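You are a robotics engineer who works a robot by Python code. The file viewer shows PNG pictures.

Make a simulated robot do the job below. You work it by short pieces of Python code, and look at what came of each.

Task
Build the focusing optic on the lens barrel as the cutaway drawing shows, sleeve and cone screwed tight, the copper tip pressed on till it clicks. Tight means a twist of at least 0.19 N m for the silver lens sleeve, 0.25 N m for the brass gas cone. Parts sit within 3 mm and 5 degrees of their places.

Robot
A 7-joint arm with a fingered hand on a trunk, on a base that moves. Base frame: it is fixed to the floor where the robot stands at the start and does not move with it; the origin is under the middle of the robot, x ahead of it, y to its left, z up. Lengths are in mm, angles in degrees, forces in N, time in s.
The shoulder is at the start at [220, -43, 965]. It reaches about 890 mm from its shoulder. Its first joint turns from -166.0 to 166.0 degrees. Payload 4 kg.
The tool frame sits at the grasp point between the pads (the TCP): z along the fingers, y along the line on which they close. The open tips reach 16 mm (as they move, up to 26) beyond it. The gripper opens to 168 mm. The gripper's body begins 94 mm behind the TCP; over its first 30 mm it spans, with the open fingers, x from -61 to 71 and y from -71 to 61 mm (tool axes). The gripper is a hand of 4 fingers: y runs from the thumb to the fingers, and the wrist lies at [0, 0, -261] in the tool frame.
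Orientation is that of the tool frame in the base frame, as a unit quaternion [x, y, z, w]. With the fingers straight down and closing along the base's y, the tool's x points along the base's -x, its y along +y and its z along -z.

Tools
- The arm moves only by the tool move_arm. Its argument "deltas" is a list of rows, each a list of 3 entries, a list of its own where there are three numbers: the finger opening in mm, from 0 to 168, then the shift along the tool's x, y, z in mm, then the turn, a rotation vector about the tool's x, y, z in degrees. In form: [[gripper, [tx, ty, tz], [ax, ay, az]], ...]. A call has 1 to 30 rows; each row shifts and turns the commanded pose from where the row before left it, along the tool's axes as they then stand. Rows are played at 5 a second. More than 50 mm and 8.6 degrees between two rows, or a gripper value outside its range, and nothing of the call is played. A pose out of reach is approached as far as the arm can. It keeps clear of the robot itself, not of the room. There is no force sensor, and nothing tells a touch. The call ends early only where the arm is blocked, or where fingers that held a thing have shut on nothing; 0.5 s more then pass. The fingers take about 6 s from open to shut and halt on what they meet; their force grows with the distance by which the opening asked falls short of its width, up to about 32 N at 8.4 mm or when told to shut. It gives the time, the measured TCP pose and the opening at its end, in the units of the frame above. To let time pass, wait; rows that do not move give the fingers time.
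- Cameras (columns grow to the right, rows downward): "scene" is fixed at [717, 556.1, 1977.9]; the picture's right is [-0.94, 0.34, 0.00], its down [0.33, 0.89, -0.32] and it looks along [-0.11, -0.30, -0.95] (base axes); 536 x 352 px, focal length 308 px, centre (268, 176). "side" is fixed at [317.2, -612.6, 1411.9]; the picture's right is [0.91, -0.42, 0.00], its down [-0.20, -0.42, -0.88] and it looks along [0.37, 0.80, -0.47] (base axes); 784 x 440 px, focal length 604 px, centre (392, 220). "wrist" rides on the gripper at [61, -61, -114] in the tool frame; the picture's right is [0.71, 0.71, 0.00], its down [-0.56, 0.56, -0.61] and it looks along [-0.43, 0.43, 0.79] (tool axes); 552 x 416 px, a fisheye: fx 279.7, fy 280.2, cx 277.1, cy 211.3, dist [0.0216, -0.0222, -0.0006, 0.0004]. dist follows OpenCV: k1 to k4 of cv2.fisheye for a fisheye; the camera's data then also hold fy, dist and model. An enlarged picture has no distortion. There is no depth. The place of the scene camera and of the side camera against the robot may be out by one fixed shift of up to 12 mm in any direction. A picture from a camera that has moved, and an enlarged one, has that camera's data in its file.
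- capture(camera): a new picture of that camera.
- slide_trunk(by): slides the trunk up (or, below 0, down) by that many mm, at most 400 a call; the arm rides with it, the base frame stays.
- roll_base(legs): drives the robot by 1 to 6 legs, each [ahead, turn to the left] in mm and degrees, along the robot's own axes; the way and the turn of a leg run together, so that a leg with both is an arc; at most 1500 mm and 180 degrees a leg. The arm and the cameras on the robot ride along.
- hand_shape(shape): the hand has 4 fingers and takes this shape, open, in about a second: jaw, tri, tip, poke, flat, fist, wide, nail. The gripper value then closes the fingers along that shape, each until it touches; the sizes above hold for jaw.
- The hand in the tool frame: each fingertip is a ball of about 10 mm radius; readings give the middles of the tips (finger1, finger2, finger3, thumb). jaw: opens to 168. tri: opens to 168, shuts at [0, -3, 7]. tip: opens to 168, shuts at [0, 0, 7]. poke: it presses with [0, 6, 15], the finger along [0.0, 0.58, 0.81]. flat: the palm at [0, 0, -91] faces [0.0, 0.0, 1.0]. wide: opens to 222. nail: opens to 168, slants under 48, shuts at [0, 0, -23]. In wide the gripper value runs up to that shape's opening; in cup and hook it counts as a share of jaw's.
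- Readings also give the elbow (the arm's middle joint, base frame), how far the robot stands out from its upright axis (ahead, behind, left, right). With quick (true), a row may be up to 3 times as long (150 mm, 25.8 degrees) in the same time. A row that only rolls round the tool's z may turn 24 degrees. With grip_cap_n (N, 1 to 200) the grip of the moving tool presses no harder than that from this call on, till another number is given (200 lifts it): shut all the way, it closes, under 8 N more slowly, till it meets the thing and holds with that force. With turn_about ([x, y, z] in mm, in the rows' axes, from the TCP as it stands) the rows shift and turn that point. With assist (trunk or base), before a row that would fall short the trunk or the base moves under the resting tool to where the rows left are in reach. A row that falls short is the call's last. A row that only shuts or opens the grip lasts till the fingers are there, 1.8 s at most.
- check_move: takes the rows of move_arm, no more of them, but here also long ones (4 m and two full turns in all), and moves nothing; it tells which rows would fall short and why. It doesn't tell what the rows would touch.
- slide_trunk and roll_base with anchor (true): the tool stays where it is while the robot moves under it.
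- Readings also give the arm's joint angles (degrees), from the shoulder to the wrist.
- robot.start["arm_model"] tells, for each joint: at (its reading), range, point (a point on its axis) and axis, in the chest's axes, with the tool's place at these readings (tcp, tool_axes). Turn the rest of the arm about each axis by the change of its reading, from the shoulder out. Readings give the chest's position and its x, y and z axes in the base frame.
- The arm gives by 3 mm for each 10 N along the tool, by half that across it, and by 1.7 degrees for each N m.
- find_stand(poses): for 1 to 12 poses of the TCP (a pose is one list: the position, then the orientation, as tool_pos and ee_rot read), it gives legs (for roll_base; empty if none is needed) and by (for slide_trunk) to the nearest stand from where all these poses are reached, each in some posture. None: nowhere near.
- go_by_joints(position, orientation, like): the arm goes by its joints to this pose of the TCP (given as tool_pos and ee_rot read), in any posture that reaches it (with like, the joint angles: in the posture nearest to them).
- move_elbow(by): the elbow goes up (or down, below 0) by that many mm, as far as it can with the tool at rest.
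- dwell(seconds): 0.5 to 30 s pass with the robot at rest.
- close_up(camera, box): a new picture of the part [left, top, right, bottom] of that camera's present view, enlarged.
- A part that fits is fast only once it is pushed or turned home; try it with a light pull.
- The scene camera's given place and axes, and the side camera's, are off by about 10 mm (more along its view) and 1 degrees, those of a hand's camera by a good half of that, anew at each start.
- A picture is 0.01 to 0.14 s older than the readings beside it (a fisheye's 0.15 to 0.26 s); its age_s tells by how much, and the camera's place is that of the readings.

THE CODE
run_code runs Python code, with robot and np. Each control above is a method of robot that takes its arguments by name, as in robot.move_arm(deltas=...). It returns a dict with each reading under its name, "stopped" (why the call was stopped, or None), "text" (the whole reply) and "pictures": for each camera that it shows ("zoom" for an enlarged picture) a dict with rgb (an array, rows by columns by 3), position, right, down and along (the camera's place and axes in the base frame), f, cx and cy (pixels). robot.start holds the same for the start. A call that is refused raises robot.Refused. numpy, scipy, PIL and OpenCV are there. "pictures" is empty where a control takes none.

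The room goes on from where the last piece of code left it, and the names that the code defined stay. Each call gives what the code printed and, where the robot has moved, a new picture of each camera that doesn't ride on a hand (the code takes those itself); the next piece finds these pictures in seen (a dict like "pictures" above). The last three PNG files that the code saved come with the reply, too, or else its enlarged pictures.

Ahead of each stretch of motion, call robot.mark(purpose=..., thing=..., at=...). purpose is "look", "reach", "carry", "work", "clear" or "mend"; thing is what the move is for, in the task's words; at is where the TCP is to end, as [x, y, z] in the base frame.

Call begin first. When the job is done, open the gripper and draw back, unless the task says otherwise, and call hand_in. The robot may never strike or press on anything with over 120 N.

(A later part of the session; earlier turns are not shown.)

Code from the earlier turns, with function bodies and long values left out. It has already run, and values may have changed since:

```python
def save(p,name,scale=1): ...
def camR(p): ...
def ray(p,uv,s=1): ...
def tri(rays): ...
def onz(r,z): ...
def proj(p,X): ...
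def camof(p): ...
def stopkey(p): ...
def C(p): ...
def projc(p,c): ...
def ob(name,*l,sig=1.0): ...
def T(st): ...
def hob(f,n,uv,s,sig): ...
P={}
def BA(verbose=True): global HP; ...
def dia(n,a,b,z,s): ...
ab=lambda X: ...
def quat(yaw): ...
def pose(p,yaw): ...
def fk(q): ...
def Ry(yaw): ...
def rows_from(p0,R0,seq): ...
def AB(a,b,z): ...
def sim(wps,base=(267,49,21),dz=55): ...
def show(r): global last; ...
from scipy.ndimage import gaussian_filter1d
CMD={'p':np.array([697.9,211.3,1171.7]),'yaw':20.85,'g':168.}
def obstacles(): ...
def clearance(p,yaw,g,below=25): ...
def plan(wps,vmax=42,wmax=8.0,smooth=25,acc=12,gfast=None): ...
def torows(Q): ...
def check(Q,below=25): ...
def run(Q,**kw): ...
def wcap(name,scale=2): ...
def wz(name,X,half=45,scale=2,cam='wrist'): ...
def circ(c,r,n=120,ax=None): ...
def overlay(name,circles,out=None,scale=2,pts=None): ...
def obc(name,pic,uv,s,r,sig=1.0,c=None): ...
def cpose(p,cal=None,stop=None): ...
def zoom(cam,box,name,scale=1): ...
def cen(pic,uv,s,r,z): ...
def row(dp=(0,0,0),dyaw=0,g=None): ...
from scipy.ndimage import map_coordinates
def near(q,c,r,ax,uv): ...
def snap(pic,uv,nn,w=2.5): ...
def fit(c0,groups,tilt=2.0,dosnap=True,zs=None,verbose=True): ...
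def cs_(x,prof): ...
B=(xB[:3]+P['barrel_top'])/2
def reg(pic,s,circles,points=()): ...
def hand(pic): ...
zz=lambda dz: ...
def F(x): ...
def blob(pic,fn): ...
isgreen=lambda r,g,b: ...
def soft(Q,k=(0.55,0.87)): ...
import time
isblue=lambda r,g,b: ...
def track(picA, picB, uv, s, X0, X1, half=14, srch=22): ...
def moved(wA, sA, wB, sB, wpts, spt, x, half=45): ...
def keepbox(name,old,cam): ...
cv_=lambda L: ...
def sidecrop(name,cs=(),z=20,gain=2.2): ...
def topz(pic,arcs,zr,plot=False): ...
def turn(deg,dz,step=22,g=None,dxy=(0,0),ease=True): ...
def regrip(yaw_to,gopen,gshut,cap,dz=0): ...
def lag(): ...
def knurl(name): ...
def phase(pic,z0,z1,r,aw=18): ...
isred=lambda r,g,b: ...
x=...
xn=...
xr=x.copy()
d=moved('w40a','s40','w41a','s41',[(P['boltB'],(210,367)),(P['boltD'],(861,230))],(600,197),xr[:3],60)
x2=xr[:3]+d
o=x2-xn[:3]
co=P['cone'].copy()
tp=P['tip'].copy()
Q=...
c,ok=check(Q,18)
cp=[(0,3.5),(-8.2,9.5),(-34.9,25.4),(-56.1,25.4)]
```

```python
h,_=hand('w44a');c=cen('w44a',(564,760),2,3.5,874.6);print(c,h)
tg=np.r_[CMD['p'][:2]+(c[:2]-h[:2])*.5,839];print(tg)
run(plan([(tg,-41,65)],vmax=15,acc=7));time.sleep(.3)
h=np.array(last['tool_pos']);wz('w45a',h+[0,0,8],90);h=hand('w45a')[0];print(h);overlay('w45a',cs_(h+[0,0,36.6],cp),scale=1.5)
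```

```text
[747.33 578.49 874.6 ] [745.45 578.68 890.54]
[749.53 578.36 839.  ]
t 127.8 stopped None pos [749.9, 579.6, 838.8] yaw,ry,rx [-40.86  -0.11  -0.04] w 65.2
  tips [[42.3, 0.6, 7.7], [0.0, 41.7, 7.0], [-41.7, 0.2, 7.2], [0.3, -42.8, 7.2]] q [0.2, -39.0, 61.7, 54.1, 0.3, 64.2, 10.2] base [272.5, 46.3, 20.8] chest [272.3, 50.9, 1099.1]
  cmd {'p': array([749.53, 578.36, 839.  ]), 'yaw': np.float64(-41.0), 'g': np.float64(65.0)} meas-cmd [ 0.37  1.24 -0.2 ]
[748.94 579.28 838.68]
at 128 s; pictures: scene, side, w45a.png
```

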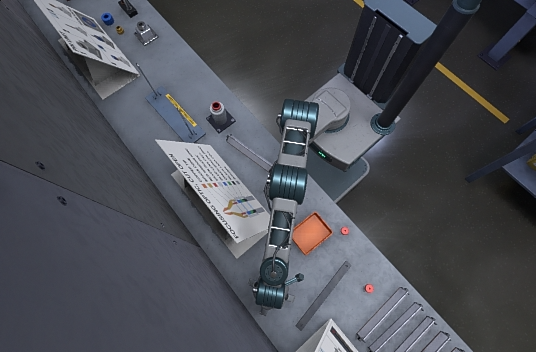

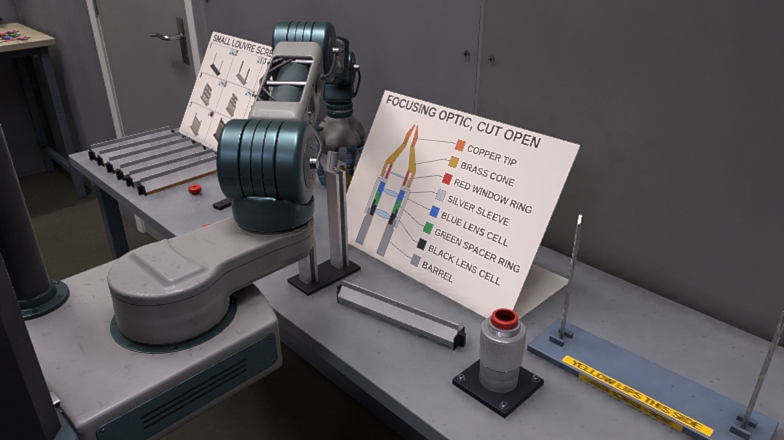

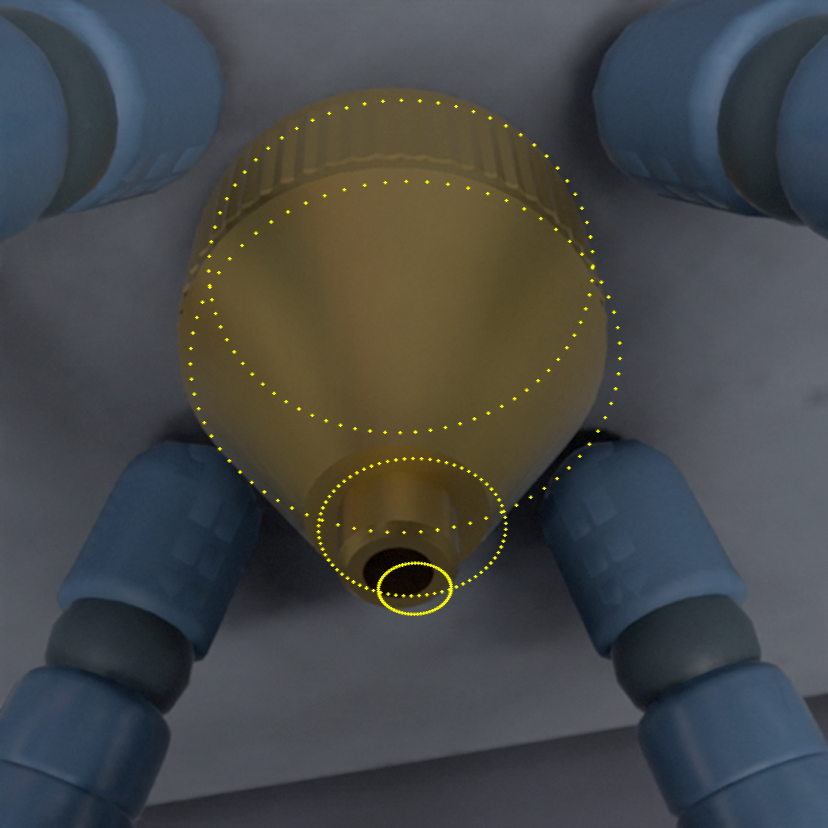

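```python
run([row((-.6,-1,-.5),g=59),row((-.6,-1,-.5),g=40)],grip_cap_n=15);time.sleep(.3)
h=np.array(last['tool_pos']);wz('w46a',h+[0,0,8],90);h=hand('w46a')[0];print(h);overlay('w46a',cs_(h+[0,0,37.5],cp),scale=1.5)
```

```text
t 129.1 stopped None pos [746.5, 577.0, 837.0] yaw,ry,rx [-40.86  -0.11  -0.04] w 48.0
  tips [[31.9, -0.1, 6.1], [-0.2, 32.3, 5.6], [-31.9, 0.3, 5.9], [-0.4, -31.9, 5.1]] q [0.7, -39.5, 61.4, 54.8, 0.3, 63.8, 10.3] base [272.5, 46.3, 20.8] chest [272.3, 50.9, 1099.1]
  cmd {'p': array([748.93, 577.36, 838.5 ]), 'yaw': np.float64(-41.0), 'g': np.float64(40.0)} meas-cmd [-2.43 -0.36 -1.5 ]
[747.04 577.69 837.13]
at 129 s; pictures: scene, side, w46a.png
```

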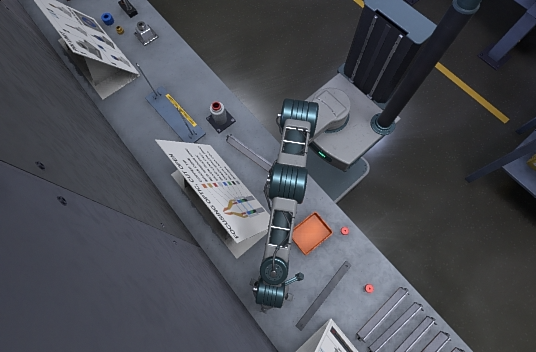

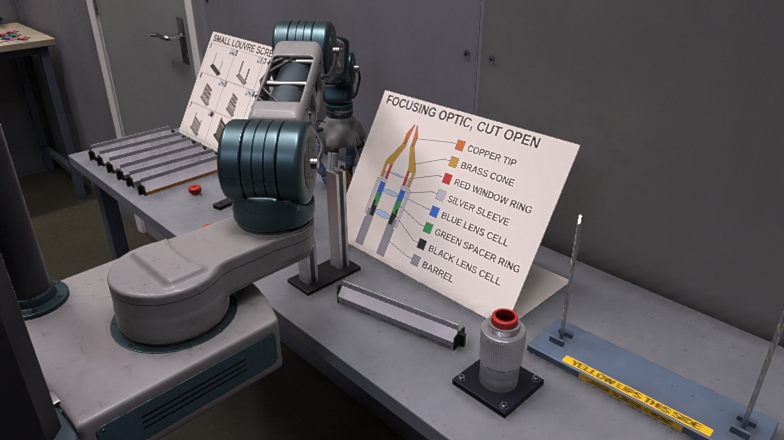

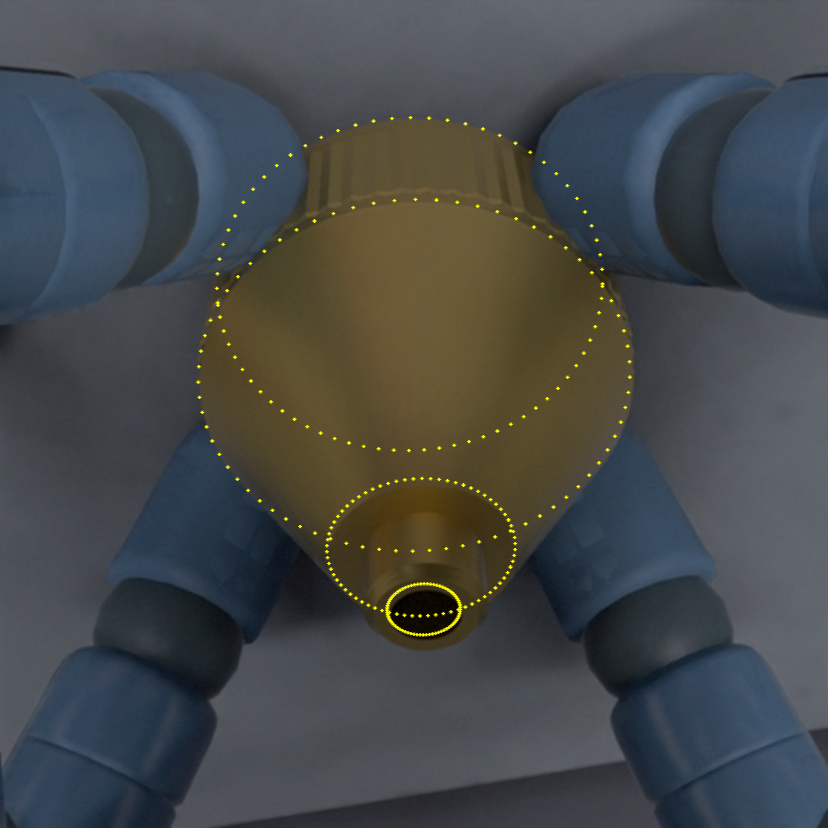

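```python
Q=plan([(CMD['p']+[0,0,105],-41,40),(AB(800,285,1010),-32,40),(AB(705,170,1075),-12,40),(AB(690,-110,1075),22,40),([713.5,-115.4,1020],50,40),([713.5,-115.4,962],52,40)],vmax=46,acc=11,smooth=20)
Q=np.vstack([Q[:-1],[713.5,-115.4,960,52,40],[713.5,-115.4,954,52,40],[713.5,-115.4,950.2,52,40]]);print(Q[-7:])
c,ok=check(Q)
if ok and c>15 and len(Q)<=30:
    robot.mark(purpose='carry',thing='brass gas cone',at=F(zz(66)))
    run(Q);time.sleep(.3)
    wz('w47a',zz(55),105);wz('s47',zz(65),70,1.5,'side');wz('c47',zz(60),45,2,'scene');h=hand('w47a')[0];print(h)
```

```text
[[ 709.    -74.21 1029.19   45.26   40.  ]
 [ 712.74 -108.43 1012.74   49.5    40.  ]
 [ 713.46 -115.04  985.8    51.14   40.  ]
 [ 713.5  -115.37  968.49   51.77   40.  ]
 [ 713.5  -115.4   960.     52.     40.  ]
 [ 713.5  -115.4   954.     52.     40.  ]
 [ 713.5  -115.4   950.2    52.     40.  ]]
27 rows; clearance [104, 100, 93, 86, 79, 83, 88, 84, 84, 97, 61, 38, 38, 38, 44, 77, 115, 121, 120, 93, 75, 66, 60, 57, 57, 57, 57]
every row is in reach
t 135.0 stopped None pos [711.7, -114.6, 951.9] yaw,ry,rx [51.95  0.05  0.1 ] w 48.1
  tips [[31.9, -0.1, 6.1], [-0.2, 32.3, 5.6], [-31.9, 0.3, 5.9], [-0.4, -31.9, 5.1]] q [87.1, -60.0, 6.8, 119.9, 0.0, 53.2, -148.2] base [272.5, 46.3, 20.8] chest [272.3, 50.5, 1099.4]
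  cmd {'p': array([ 713.5, -115.4,  950.2]), 'yaw': np.float64(52.0), 'g': np.float64(40.0)} meas-cmd [-1.8  0.8  1.7]
[ 711.81 -115.09  951.92]
at 135 s; pictures: scene, side, w47a.png, s47.png, c47.png
```

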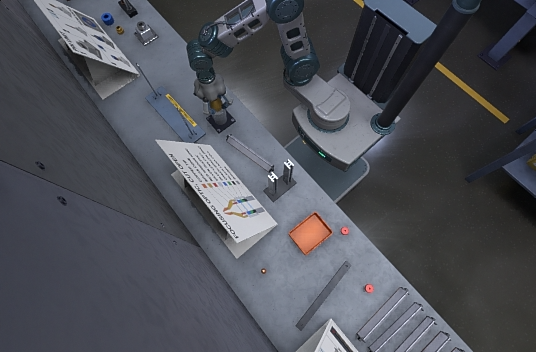

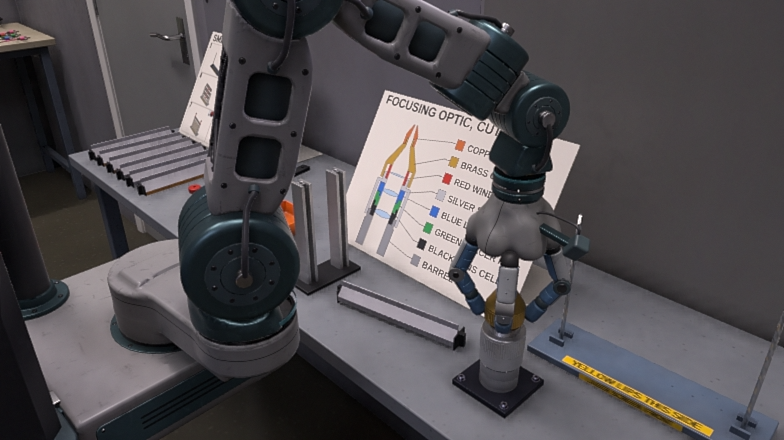

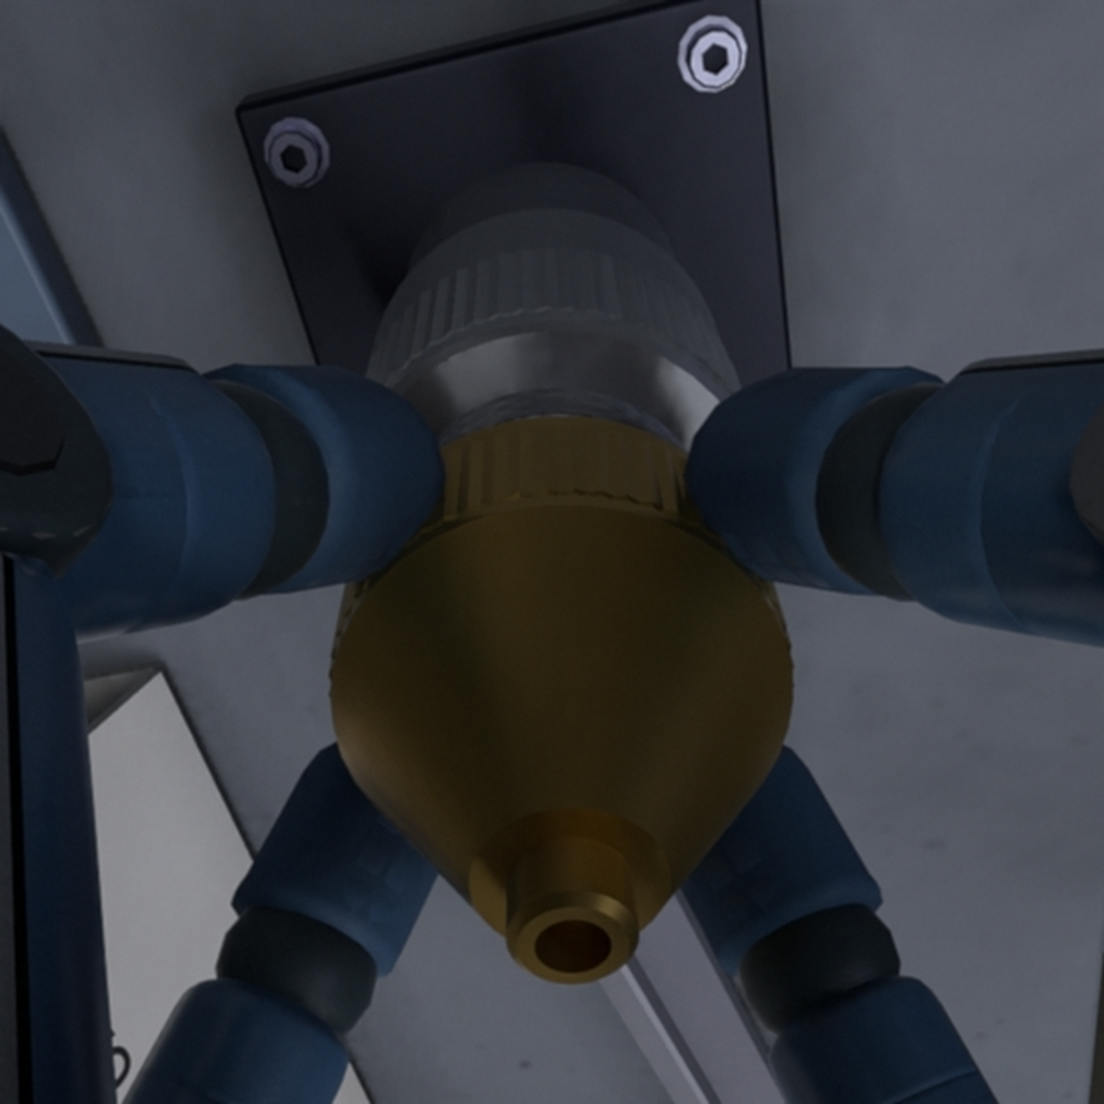

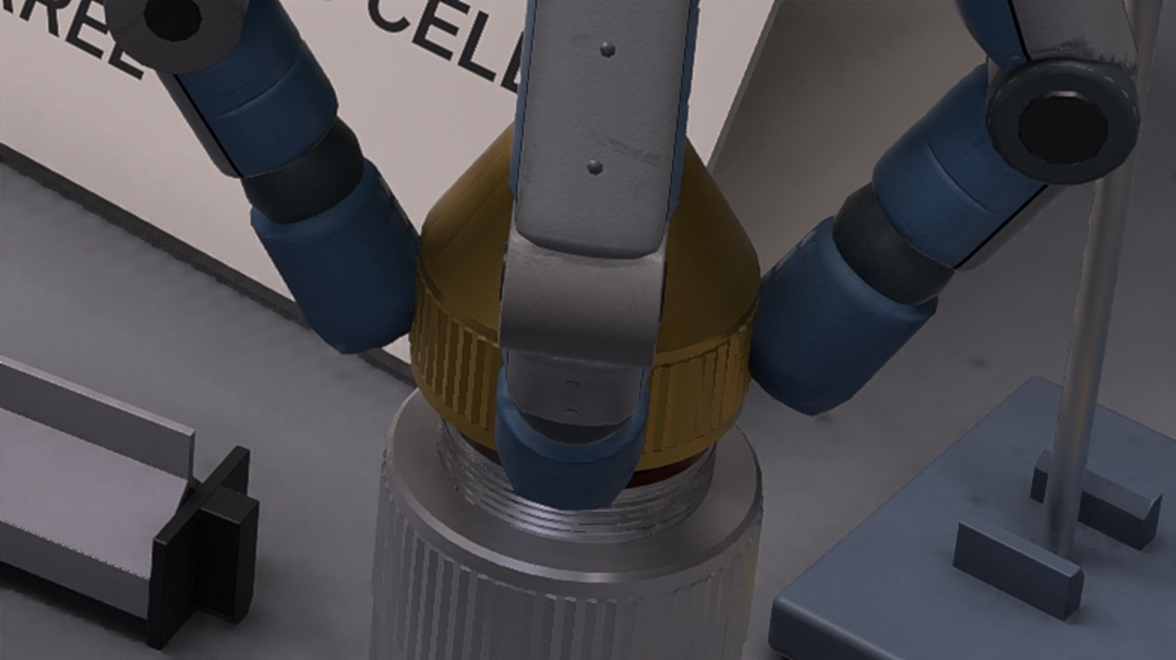

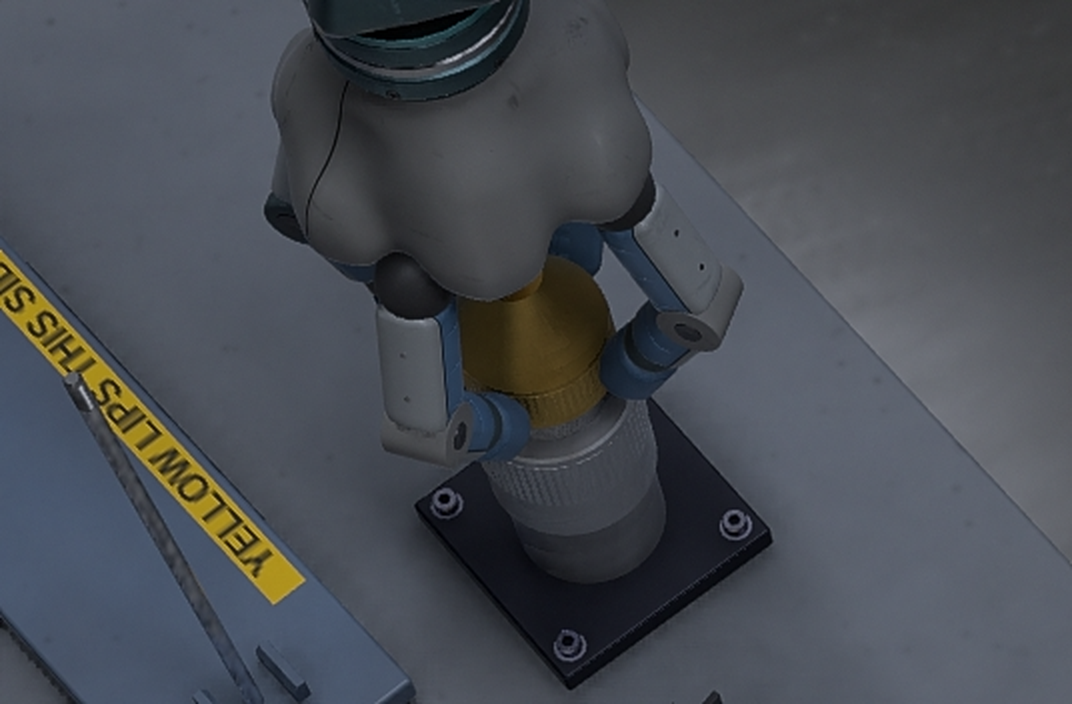

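```python
reg('w47a',2,[(zz(-7.5),28.7,[(546,208),(480,221),(610,220),(425,257),(670,255)]),(zz(-47),26,[(545,162),(490,174),(600,175)])],[(P['boltB'],(715,59)),(P['boltC'],(293,159))])
h=hand('w47a')[0];print(h)
G=[('w47a',2,0,3.5,[(534,946),(611,946),(573,920),(573,972)]),('w47a',2,-35.5,25.6,[(330,685),(794,680)]),('w47a',2,-56.1,25.5,[(560,416),(490,427),(630,427),(675,447)]),
   ('s47',1.5,-56.1,25.5,[(650,471),(690,461),(725,437),(480,441),(440,412)]),('s47',1.5,-54,25.7,[(410,360),(748,393)]),('s47',1.5,-34.9,25.4,[(760,275),(420,235)]),('c47',2,-56.1,25.5,[(545,427),(580,414)]),('c47',2,-34.9,25.4,[(611,315),(590,273)])]
for t in (.01,2): x=fit(h+[0,0,37.5],G,tilt=t);o=cs_(x,[(-56.1,1)])[0][0]-np.r_[xn[:2],B[2]+50.6];print(o)
```

```text
reg [-0.91 -0.05 -0.06  0.04 -0.07 -0.01] [-0.3  0.3 -0.5  0.2 -0.5  0.1  1.5 -0.1  0.4 -0.2  0.3  0.2 -1.5 -0.1 -0.1  0.3 -0.6 -0.1]
[ 712.92 -115.12  951.87]
fit [ 712.56 -114.97  989.28   -0.     -0.  ] sd [0.05 0.09 0.14 0.01 0.01] res [-0.2  0.   3.7 -2.9 -0.1  0.2 -0.2  0.7  0.9 -0.1 -0.9 -0.7 -0.3 -0.7 -0.3 -0.6 -0.6 -0.5  0.4  0.3  0.6 -1.7 -0.8 -0.  -0.  -0. ]
[-0.12  1.72  6.49]
fit [ 712.45 -114.05  989.11   -1.17   -0.16] sd [0.09 0.21 0.16 0.24 0.17] res [ 0.3  0.3  0.3 -0.4 -0.2 -0.1  0.1  1.   1.2  0.3 -1.5 -1.1 -0.3 -0.5  0.1 -0.7 -0.  -1.1  0.8  0.5  0.8 -1.6 -0.9 -0.4 -0.  -0. ]
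[-0.06  1.49  6.34]
at 135 s; pictures: none, as the robot has not moved
```

```python
dx,dy=0,-.9
robot.mark(purpose='work',thing='brass gas cone',at=F(zz(61)))
run([row((dx,dy,-2)),row((dx,dy,-4.5)),row((dx,dy,-6.3)),row((dx,dy,-7.2),-6),row((dx,dy,-7.8),-18),row((dx,dy,-8.2),-36),row((dx,dy,-8.5),-57),row((dx,dy,-8.8),-78),row((dx,dy,-9),-99),row((dx,dy,-9.2),-120),row((dx,dy,-9.4),-135)]);lag()
sidecrop('s48',cs_(zz(103),cp),75)
CA=[(0,3.5,180,50),(0,3.5,0,50),(-56.1,25.4,0,12)]
print(topz('s48',CA,(98,108)));wz('w48a',zz(60),105,1)
```

```text
t 137.8 stopped None pos [712.2, -115.1, 940.6] yaw,ry,rx [-83.35  -0.09  -0.08] w 47.8
  tips [[31.9, -0.1, 6.1], [-0.2, 32.3, 5.6], [-31.9, 0.3, 5.9], [-0.4, -31.9, 5.1]] q [73.7, -41.9, 2.3, 128.1, -0.1, 49.5, -17.6] base [272.5, 46.3, 20.8] chest [273.1, 50.5, 1097.9]
  cmd {'p': array([ 713.5, -116.3,  940.8]), 'yaw': np.float64(-83.0), 'g': np.float64(40.0)} meas-cmd [-1.3  1.2 -0.2]
  LAG [-0.35 -0.45 -0.39] Nm ~ -0.23
[103.7, 107.65, 102.45]
at 138 s; pictures: scene, side, s48.png, w48a.png
```

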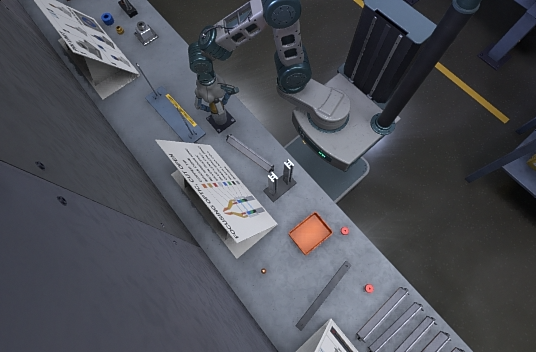

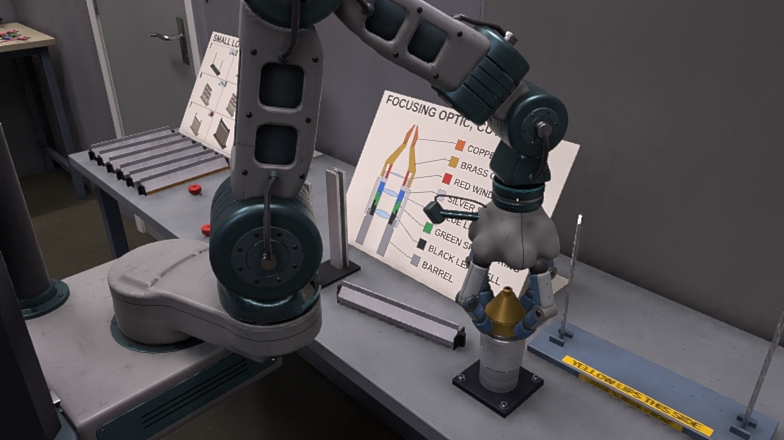

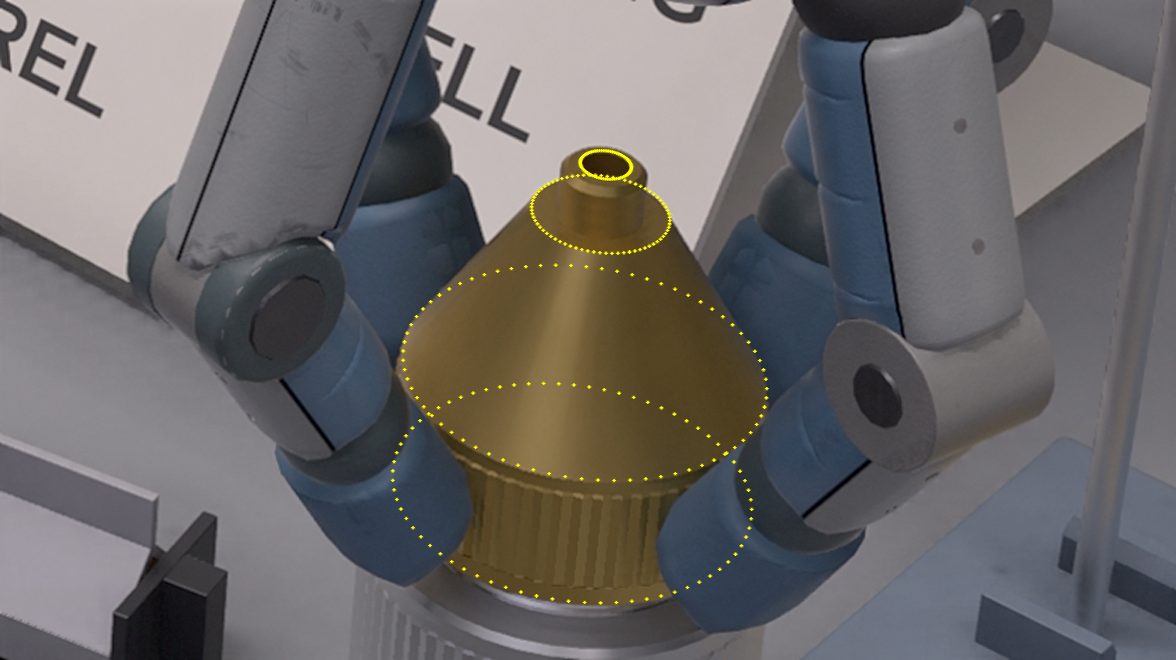

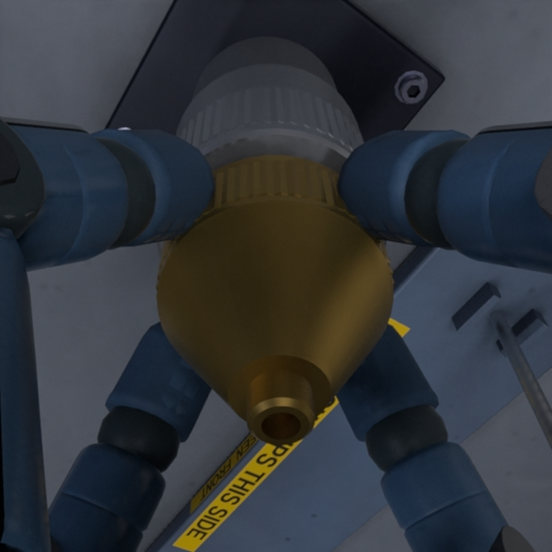

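```python
def coneH(pic):
    return topz(pic,[(0,4.8,180,30),(-56.1,25.4,0,10)],(97,104.5))
print(coneH('s48'))
run(turn(-180,-1.0));lag()
sidecrop('s49',cs_(zz(98.7),cp[1:2]),75);print(coneH('s49'))
```

```text
[102.75, 102.45]
t 140.3 stopped None pos [711.8, -116.6, 939.4] yaw,ry,rx [96.81 -0.23  0.26] w 48.5
  tips [[31.9, -0.1, 6.1], [-0.2, 32.3, 5.6], [-31.9, 0.3, 5.9], [-0.4, -31.9, 5.1]] q [49.3, -3.5, -2.9, 134.2, -0.4, 48.7, 148.5] base [272.5, 46.3, 20.8] chest [272.9, 50.6, 1097.7]
  cmd {'p': array([ 713.5, -116.3,  939.8]), 'yaw': np.float64(-263.0), 'g': np.float64(40.0)} meas-cmd [-1.7 -0.3 -0.4]
  LAG [-0.19 -0.55 -0.02] Nm ~ -0.15
[102.0, 101.7]
at 140 s; pictures: scene, side, s49.png
```

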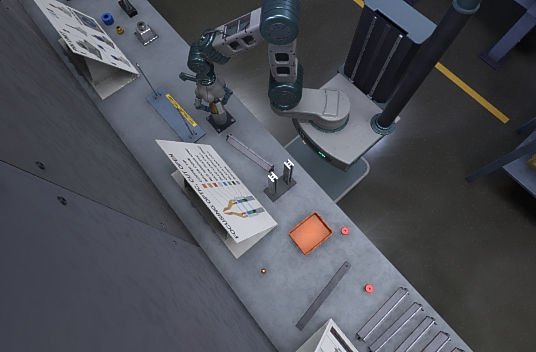

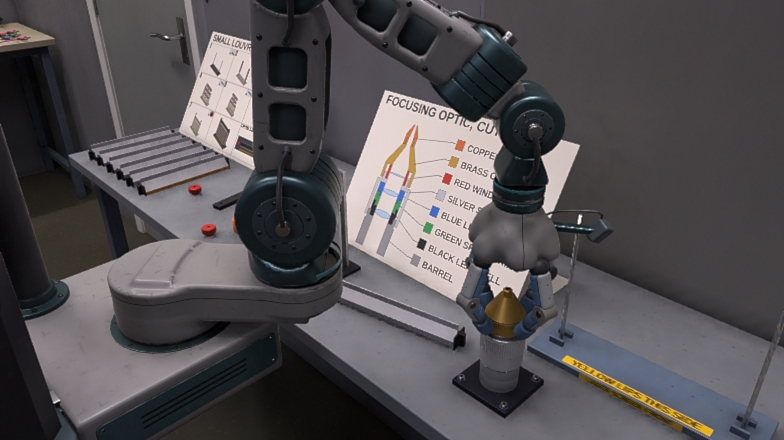

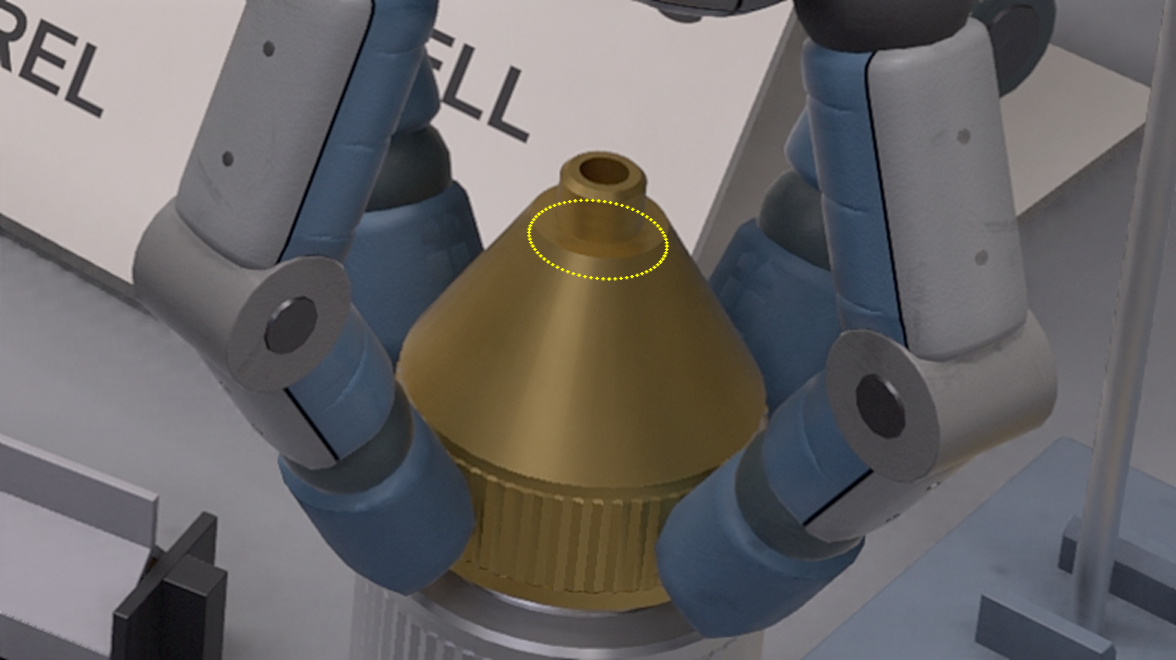

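```python
HC=[101.85]
for k in range(2):
    regrip(58,62,40,15)
    run(turn(-321,-1.35,23));lag()
    sidecrop('s50_%d'%k,[],75);t=coneH('s50_%d'%k);print('height',t);HC.append(np.mean(t))
    if not 1.1<HC[-2]-HC[-1]<1.6: break
```

```text
t 145.8 stopped None pos [712.2, -116.1, 937.2] yaw,ry,rx [58.15  0.06  0.1 ] w 49.6
  tips [[31.5, 0.3, 5.6], [-0.2, 32.3, 5.6], [-33.0, 0.5, 6.8], [-0.4, -32.4, 4.8]] q [85.9, -58.1, 7.9, 121.5, -0.2, 50.6, -154.9] base [272.5, 46.3, 20.8] chest [273.4, 48.4, 1098.6]
  cmd {'p': array([ 713.5, -116.3,  939.8]), 'yaw': np.float64(58.0), 'g': np.float64(40.0)} meas-cmd [-1.3  0.2 -2.6]
t 150.1 stopped None pos [712.6, -117.4, 936.9] yaw,ry,rx [97.06 -0.08  0.09] w 50.1
  tips [[31.5, 0.3, 5.6], [-0.2, 32.3, 5.6], [-33.0, 0.5, 6.8], [-0.4, -32.4, 4.8]] q [49.7, -4.2, -2.5, 134.5, -0.2, 48.1, 148.5] base [272.5, 46.3, 20.8] chest [273.4, 49.6, 1099.5]
  cmd {'p': array([ 713.5 , -116.3 ,  938.45]), 'yaw': np.float64(-263.0), 'g': np.float64(40.0)} meas-cmd [-0.9  -1.1  -1.55]
  LAG [ 0.06 -0.25 -0.03] Nm ~ -0.04
height [100.7, 100.35]
t 156.1 stopped None pos [713.1, -118.6, 940.7] yaw,ry,rx [58.   -0.04  0.16] w 49.3
  tips [[31.5, 0.3, 5.6], [-0.1, 32.9, 5.8], [-34.2, 0.1, 6.2], [-0.1, -30.8, 5.9]] q [86.0, -58.1, 7.9, 121.3, -0.1, 50.8, -154.9] base [272.5, 46.3, 20.8] chest [271.7, 49.3, 1099.8]
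  cmd {'p': array([ 713.5 , -116.3 ,  938.45]), 'yaw': np.float64(58.0), 'g': np.float64(40.0)} meas-cmd [-0.4  -2.3   2.25]
t 159.6 stopped None pos [712.2, -116.0, 938.2] yaw,ry,rx [96.89 -0.25 -0.07] w 49.6
  tips [[31.5, 0.3, 5.6], [-0.1, 32.9, 5.8], [-34.2, 0.1, 6.2], [-0.1, -32.2, 6.1]] q [50.0, -4.8, -2.7, 134.2, -0.2, 48.3, 148.9] base [272.5, 46.3, 20.8] chest [273.1, 49.3, 1098.7]
  cmd {'p': array([ 713.5, -116.3,  937.1]), 'yaw': np.float64(-263.0), 'g': np.float64(40.0)} meas-cmd [-1.3  0.3  1.1]
  LAG [-0.11 -0.35 -0.1 ] Nm ~ -0.11
height [99.35, 99.0]
at 160 s; pictures: scene, side, s50_0.png, s50_1.png
```

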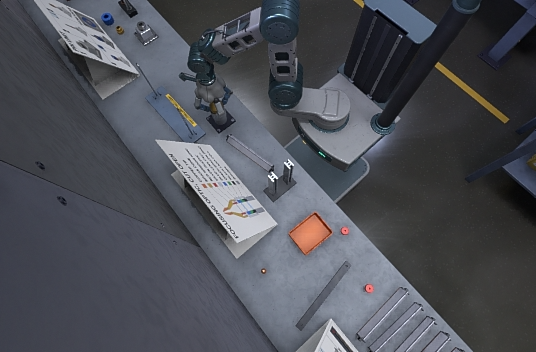

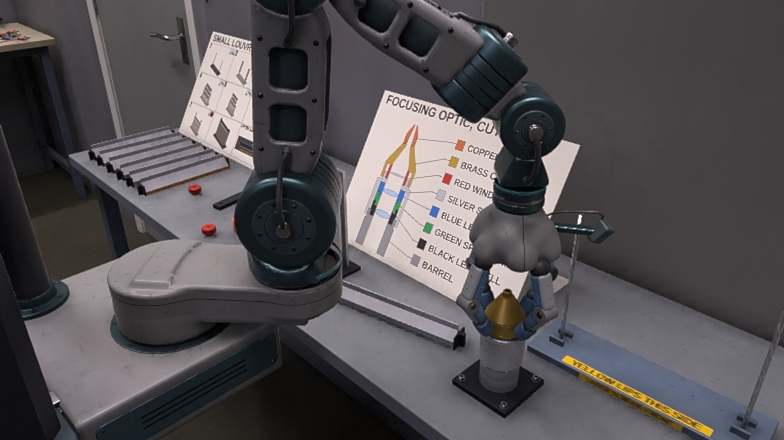

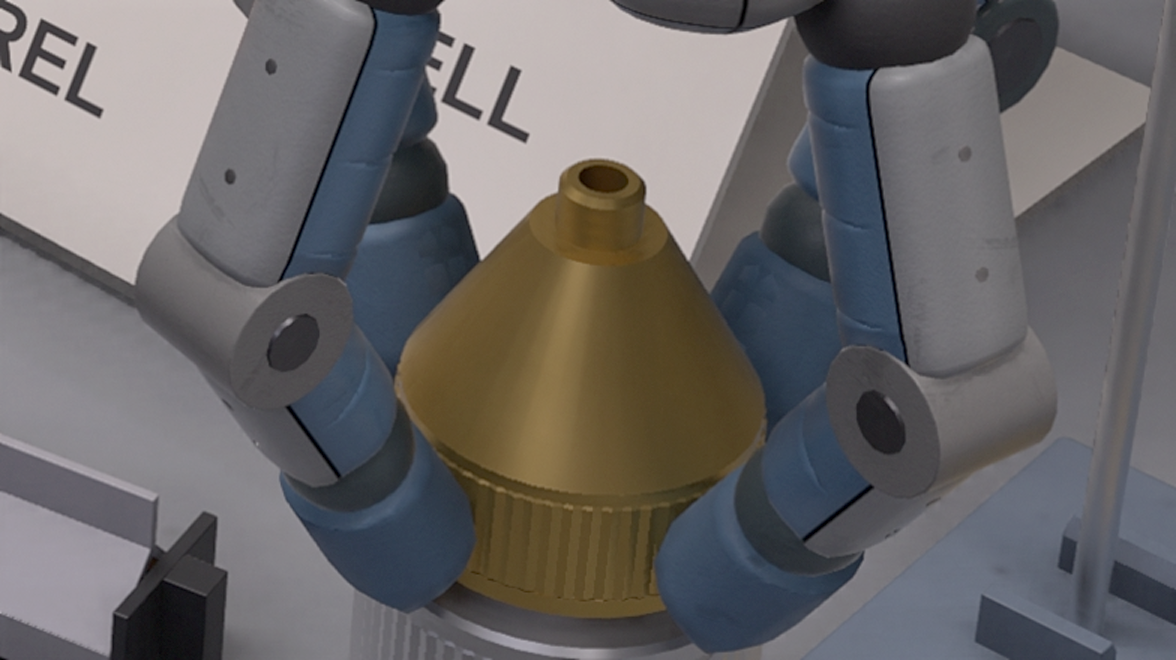

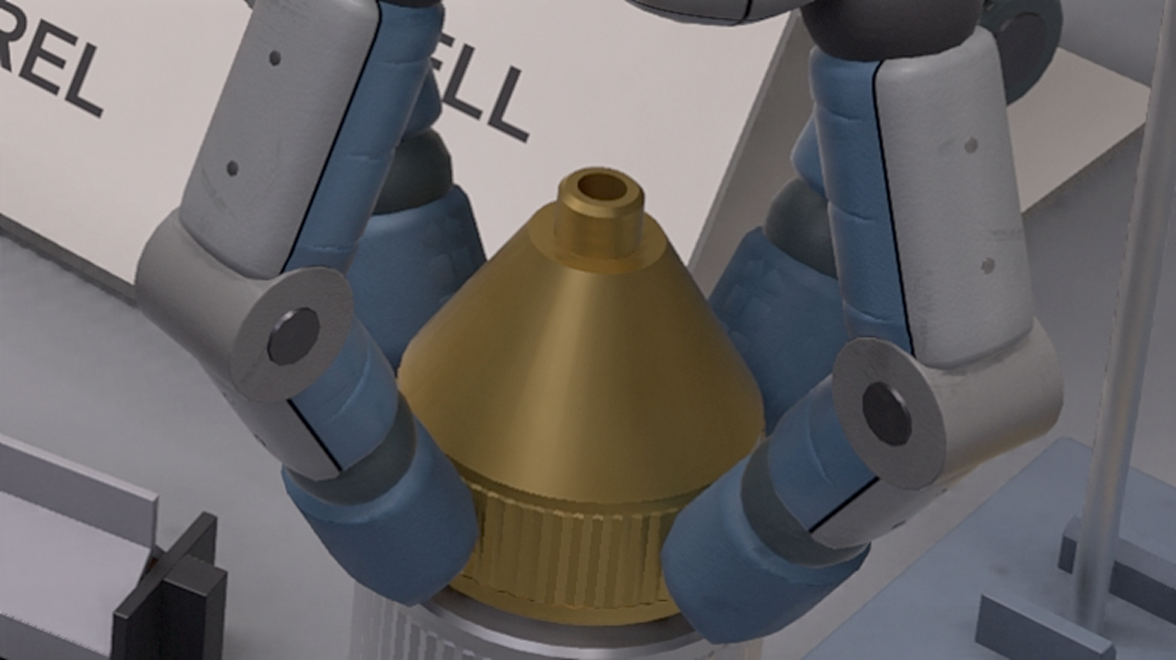

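```python
regrip(58,62,40,11,dz=-.3);lag()
run(turn(-135,-.55,22));L=lag()
for k in range(5):
    sidecrop('s51',[],75);print('height',coneH('s51'),phase('s51',47,58,25.7,14))
    if L>1.0: break
    run([row(dyaw=-3.5),row(dyaw=-7)] if L<.35 else [row(dyaw=-4)]);L=lag()
```

```text
t 164.8 stopped None pos [712.3, -116.0, 938.0] yaw,ry,rx [58.25 -0.21 -0.14] w 50.0
  tips [[31.5, -0.5, 5.5], [-0.1, 32.9, 5.8], [-34.2, 0.1, 6.2], [-0.1, -32.2, 6.1]] q [87.8, -60.7, 8.8, 120.7, 0.2, 50.4, -154.6] base [272.5, 46.3, 20.8] chest [273.2, 49.3, 1098.7]
  cmd {'p': array([ 713.5, -116.3,  936.8]), 'yaw': np.float64(58.0), 'g': np.float64(40.0)} meas-cmd [-1.2  0.3  1.2]
  LAG [0.25 0.25 0.23] Nm ~ 0.14
t 166.8 stopped None pos [711.9, -115.7, 937.2] yaw,ry,rx [-77.02   0.09   0.07] w 49.5
  tips [[31.5, -0.5, 5.5], [-0.1, 32.9, 5.8], [-33.3, 0.0, 5.4], [-0.1, -32.2, 6.1]] q [74.8, -43.5, 3.4, 127.5, -0.1, 49.2, -23.4] base [272.5, 46.3, 20.9] chest [271.3, 50.3, 1098.1]
  cmd {'p': array([ 713.5 , -116.3 ,  936.25]), 'yaw': np.float64(-77.0), 'g': np.float64(40.0)} meas-cmd [-1.6   0.6   0.95]
  LAG [-0.02 -0.15 -0.04] Nm ~ -0.04
height [98.8, 98.45] (60, 2.64)
t 167.5 stopped None pos [712.1, -115.7, 937.2] yaw,ry,rx [-83.84   0.18   0.31] w 49.5
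  tips [[31.5, -0.5, 5.5], [-0.1, 32.9, 5.8], [-33.3, 0.0, 5.4], [-0.1, -32.2, 6.1]] q [73.9, -42.0, 3.2, 127.8, -0.3, 49.3, -17.0] base [272.5, 46.3, 20.8] chest [271.2, 50.3, 1098.0]
  cmd {'p': array([ 713.5 , -116.3 ,  936.25]), 'yaw': np.float64(-84.0), 'g': np.float64(40.0)} meas-cmd [-1.4   0.6   0.95]
  LAG [ 0.16 -0.15  0.09] Nm ~ 0.02
height [98.75, 98.4] (59, 1.99)
t 168.3 stopped None pos [712.0, -115.6, 937.2] yaw,ry,rx [-90.97  -0.08   0.24] w 50.2
  tips [[31.5, -0.5, 5.5], [-0.1, 32.9, 5.8], [-33.3, 0.0, 5.4], [-0.1, -32.2, 6.1]] q [73.0, -40.7, 2.5, 128.6, -0.3, 48.8, -10.2] base [272.5, 46.3, 20.8] chest [271.3, 50.2, 1098.0]
  cmd {'p': array([ 713.5 , -116.3 ,  936.25]), 'yaw': np.float64(-91.0), 'g': np.float64(40.0)} meas-cmd [-1.5   0.7   0.95]
  LAG [ 0.03 -0.35  0.05] Nm ~ -0.05
height [98.75, 98.4] (59, 0.81)
t 169.1 stopped None pos [712.1, -115.8, 937.1] yaw,ry,rx [-97.87  -0.1    0.24] w 50.2
  tips [[31.5, -0.5, 5.5], [-0.1, 32.9, 5.8], [-33.3, 0.0, 5.4], [-0.1, -32.2, 6.1]] q [72.0, -39.2, 2.2, 129.0, -0.3, 48.8, -3.9] base [272.6, 46.3, 20.9] chest [271.4, 50.3, 1098.0]
  cmd {'p': array([ 713.5 , -116.3 ,  936.25]), 'yaw': np.float64(-98.0), 'g': np.float64(40.0)} meas-cmd [-1.4   0.5   0.85]
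  LAG [ 0.13 -0.15  0.15] Nm ~ 0.03
height [98.7, 98.3] (64, -0.22)
t 170.1 stopped None pos [712.2, -115.8, 937.0] yaw,ry,rx [-104.54   -0.16   -0.02] w 50.6
  tips [[32.1, 0.1, 5.0], [-0.1, 32.9, 5.8], [-33.3, 0.0, 5.4], [-0.1, -32.2, 6.1]] q [72.9, -40.7, 2.6, 128.7, -0.1, 48.6, 3.4] base [272.5, 46.3, 20.8] chest [271.4, 50.2, 1098.6]
  cmd {'p': array([ 713.5 , -116.3 ,  936.25]), 'yaw': np.float64(-105.0), 'g': np.float64(40.0)} meas-cmd [-1.3   0.5   0.75]
  LAG [0.46 0.15 0.35] Nm ~ 0.19
height [98.7, 98.3] (30, -1.54)
t 171.0 stopped None pos [712.3, -115.7, 937.0] yaw,ry,rx [-111.44   -0.28    0.19] w 50.6
  tips [[32.1, 0.1, 5.0], [-0.1, 32.9, 5.8], [-33.3, 0.0, 5.4], [-0.1, -33.1, 5.9]] q [71.9, -39.3, 2.2, 129.2, -0.2, 48.4, 9.8] base [272.5, 46.3, 20.8] chest [271.4, 50.2, 1098.6]
  cmd {'p': array([ 713.5 , -116.3 ,  936.25]), 'yaw': np.float64(-112.0), 'g': np.float64(40.0)} meas-cmd [-1.2   0.6   0.75]
  LAG [0.56 0.35 0.54] Nm ~ 0.28
at 171 s; pictures: scene, side, s51.png
```

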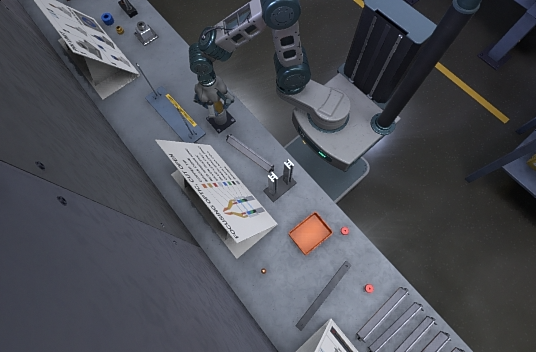

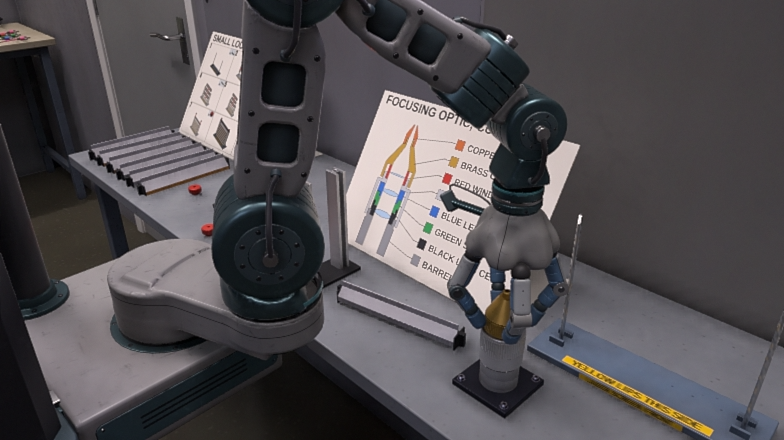

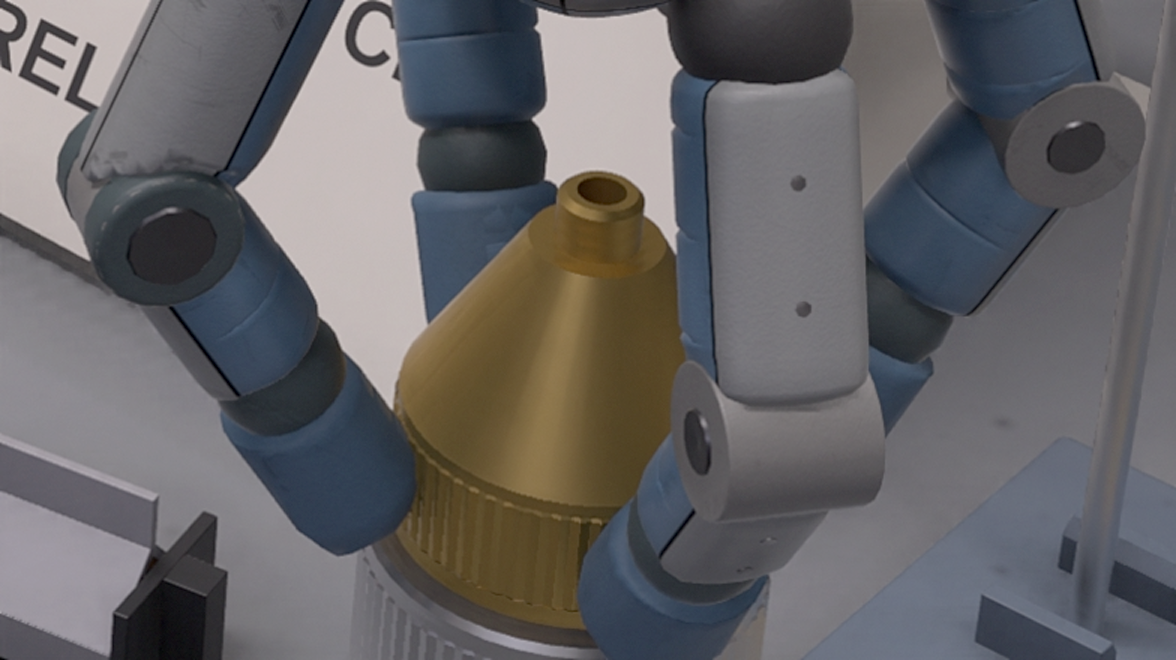

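```python
def phase2(pic,z0,z1,r,a1,a2,n=60):
    q=C(pic);im=np.asarray(q['rgb']).astype(float).mean(2);a0=np.arctan2(q['position'][1]-B[1],q['position'][0]-B[0])
    A=np.arange(a1,a2,.1);t=a0+np.radians(A);V=0
    for z in np.linspace(z0,z1,25):
        uv=proj(q,np.stack([B[0]+r*np.cos(t),B[1]+r*np.sin(t),0*t+B[2]+z],1))-.5;V=V+map_coordinates(im,[uv[:,1],uv[:,0]],order=1)
    V=V-gaussian_filter1d(V,50);f=np.sum(V*np.hanning(len(V))*np.exp(-1j*n*np.radians(A)));return round(float(-np.degrees(np.angle(f))/n),2)
sidecrop('s52',[],55);print(coneH('s52'),'cone',phase2('s52',47,58,25.7,-42,-18),'sleeve',phase2('s52',14,24,29,-18,18),phase2('s36',14,24,29,-18,18))
for k in range(4):
    run([row(dyaw=-2.5),row(dyaw=-5)],grip_cap_n=14);L=lag()
    sidecrop('s53',[],55);print(coneH('s53'),'cone',phase2('s53',47,58,25.7,-48,-24),'sleeve',phase2('s53',14,24,29,-18,18))
    if L>1.0: break
```

```text
[98.65, 98.25] cone 1.83 sleeve 0.45 0.41
t 172.0 stopped None pos [712.8, -116.4, 936.9] yaw,ry,rx [-116.4    -0.19    0.12] w 50.6
  tips [[32.1, 0.1, 5.0], [-0.4, 32.6, 5.6], [-33.3, 0.0, 5.4], [-0.9, -32.6, 6.6]] q [71.2, -38.1, 2.0, 129.4, -0.3, 48.5, 14.4] base [272.5, 46.3, 20.8] chest [271.6, 50.1, 1098.6]
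  cmd {'p': array([ 713.5 , -116.3 ,  936.25]), 'yaw': np.float64(-117.0), 'g': np.float64(40.0)} meas-cmd [-0.7  -0.1   0.65]
  LAG [0.6  0.25 0.59] Nm ~ 0.28
[98.7, 103.6] cone -2.92 sleeve 0.44
t 172.9 stopped None pos [712.8, -116.5, 936.9] yaw,ry,rx [-121.08   -0.1     0.06] w 50.6
  tips [[32.1, 0.1, 5.0], [-0.4, 32.6, 5.6], [-33.3, 0.0, 5.4], [-0.9, -32.6, 6.6]] q [70.5, -37.1, 1.8, 129.6, -0.3, 48.5, 18.7] base [272.5, 46.3, 20.9] chest [271.6, 50.3, 1098.6]
  cmd {'p': array([ 713.5 , -116.3 ,  936.25]), 'yaw': np.float64(-122.0), 'g': np.float64(40.0)} meas-cmd [-0.7  -0.2   0.65]
  LAG [0.92 0.65 0.96] Nm ~ 0.5
[102.6, 101.2] cone -1.21 sleeve 0.43
t 173.9 stopped None pos [712.9, -116.5, 936.7] yaw,ry,rx [-126.1    0.    -0. ] w 50.6
  tips [[32.1, 0.1, 5.0], [-0.4, 32.6, 5.6], [-33.3, 0.0, 5.4], [0.0, -32.8, 6.3]] q [69.6, -36.0, 1.6, 129.9, 0.0, 48.5, 23.3] base [272.5, 46.3, 20.8] chest [271.4, 50.3, 1098.6]
  cmd {'p': array([ 713.5 , -116.3 ,  936.25]), 'yaw': np.float64(-127.0), 'g': np.float64(40.0)} meas-cmd [-0.6  -0.2   0.45]
  LAG [0.9  0.85 0.97] Nm ~ 0.53
[97.35, 102.95] cone 0.34 sleeve 0.43
t 174.8 stopped None pos [713.0, -116.5, 936.7] yaw,ry,rx [-130.71   -0.01    0.26] w 50.6
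  tips [[32.1, 0.1, 5.0], [-0.4, 32.6, 5.6], [-33.3, 0.0, 5.4], [0.0, -32.8, 6.3]] q [69.0, -34.9, 1.4, 130.1, -0.3, 48.4, 27.6] base [272.5, 46.3, 20.8] chest [271.4, 50.3, 1098.6]
  cmd {'p': array([ 713.5 , -116.3 ,  936.25]), 'yaw': np.float64(-132.0), 'g': np.float64(40.0)} meas-cmd [-0.5  -0.2   0.45]
  LAG [1.29 1.05 1.33] Nm ~ 0.72
[97.85, 102.6] cone 2.36 sleeve 0.42
at 175 s; pictures: scene, side, s52.png, s53.png
```

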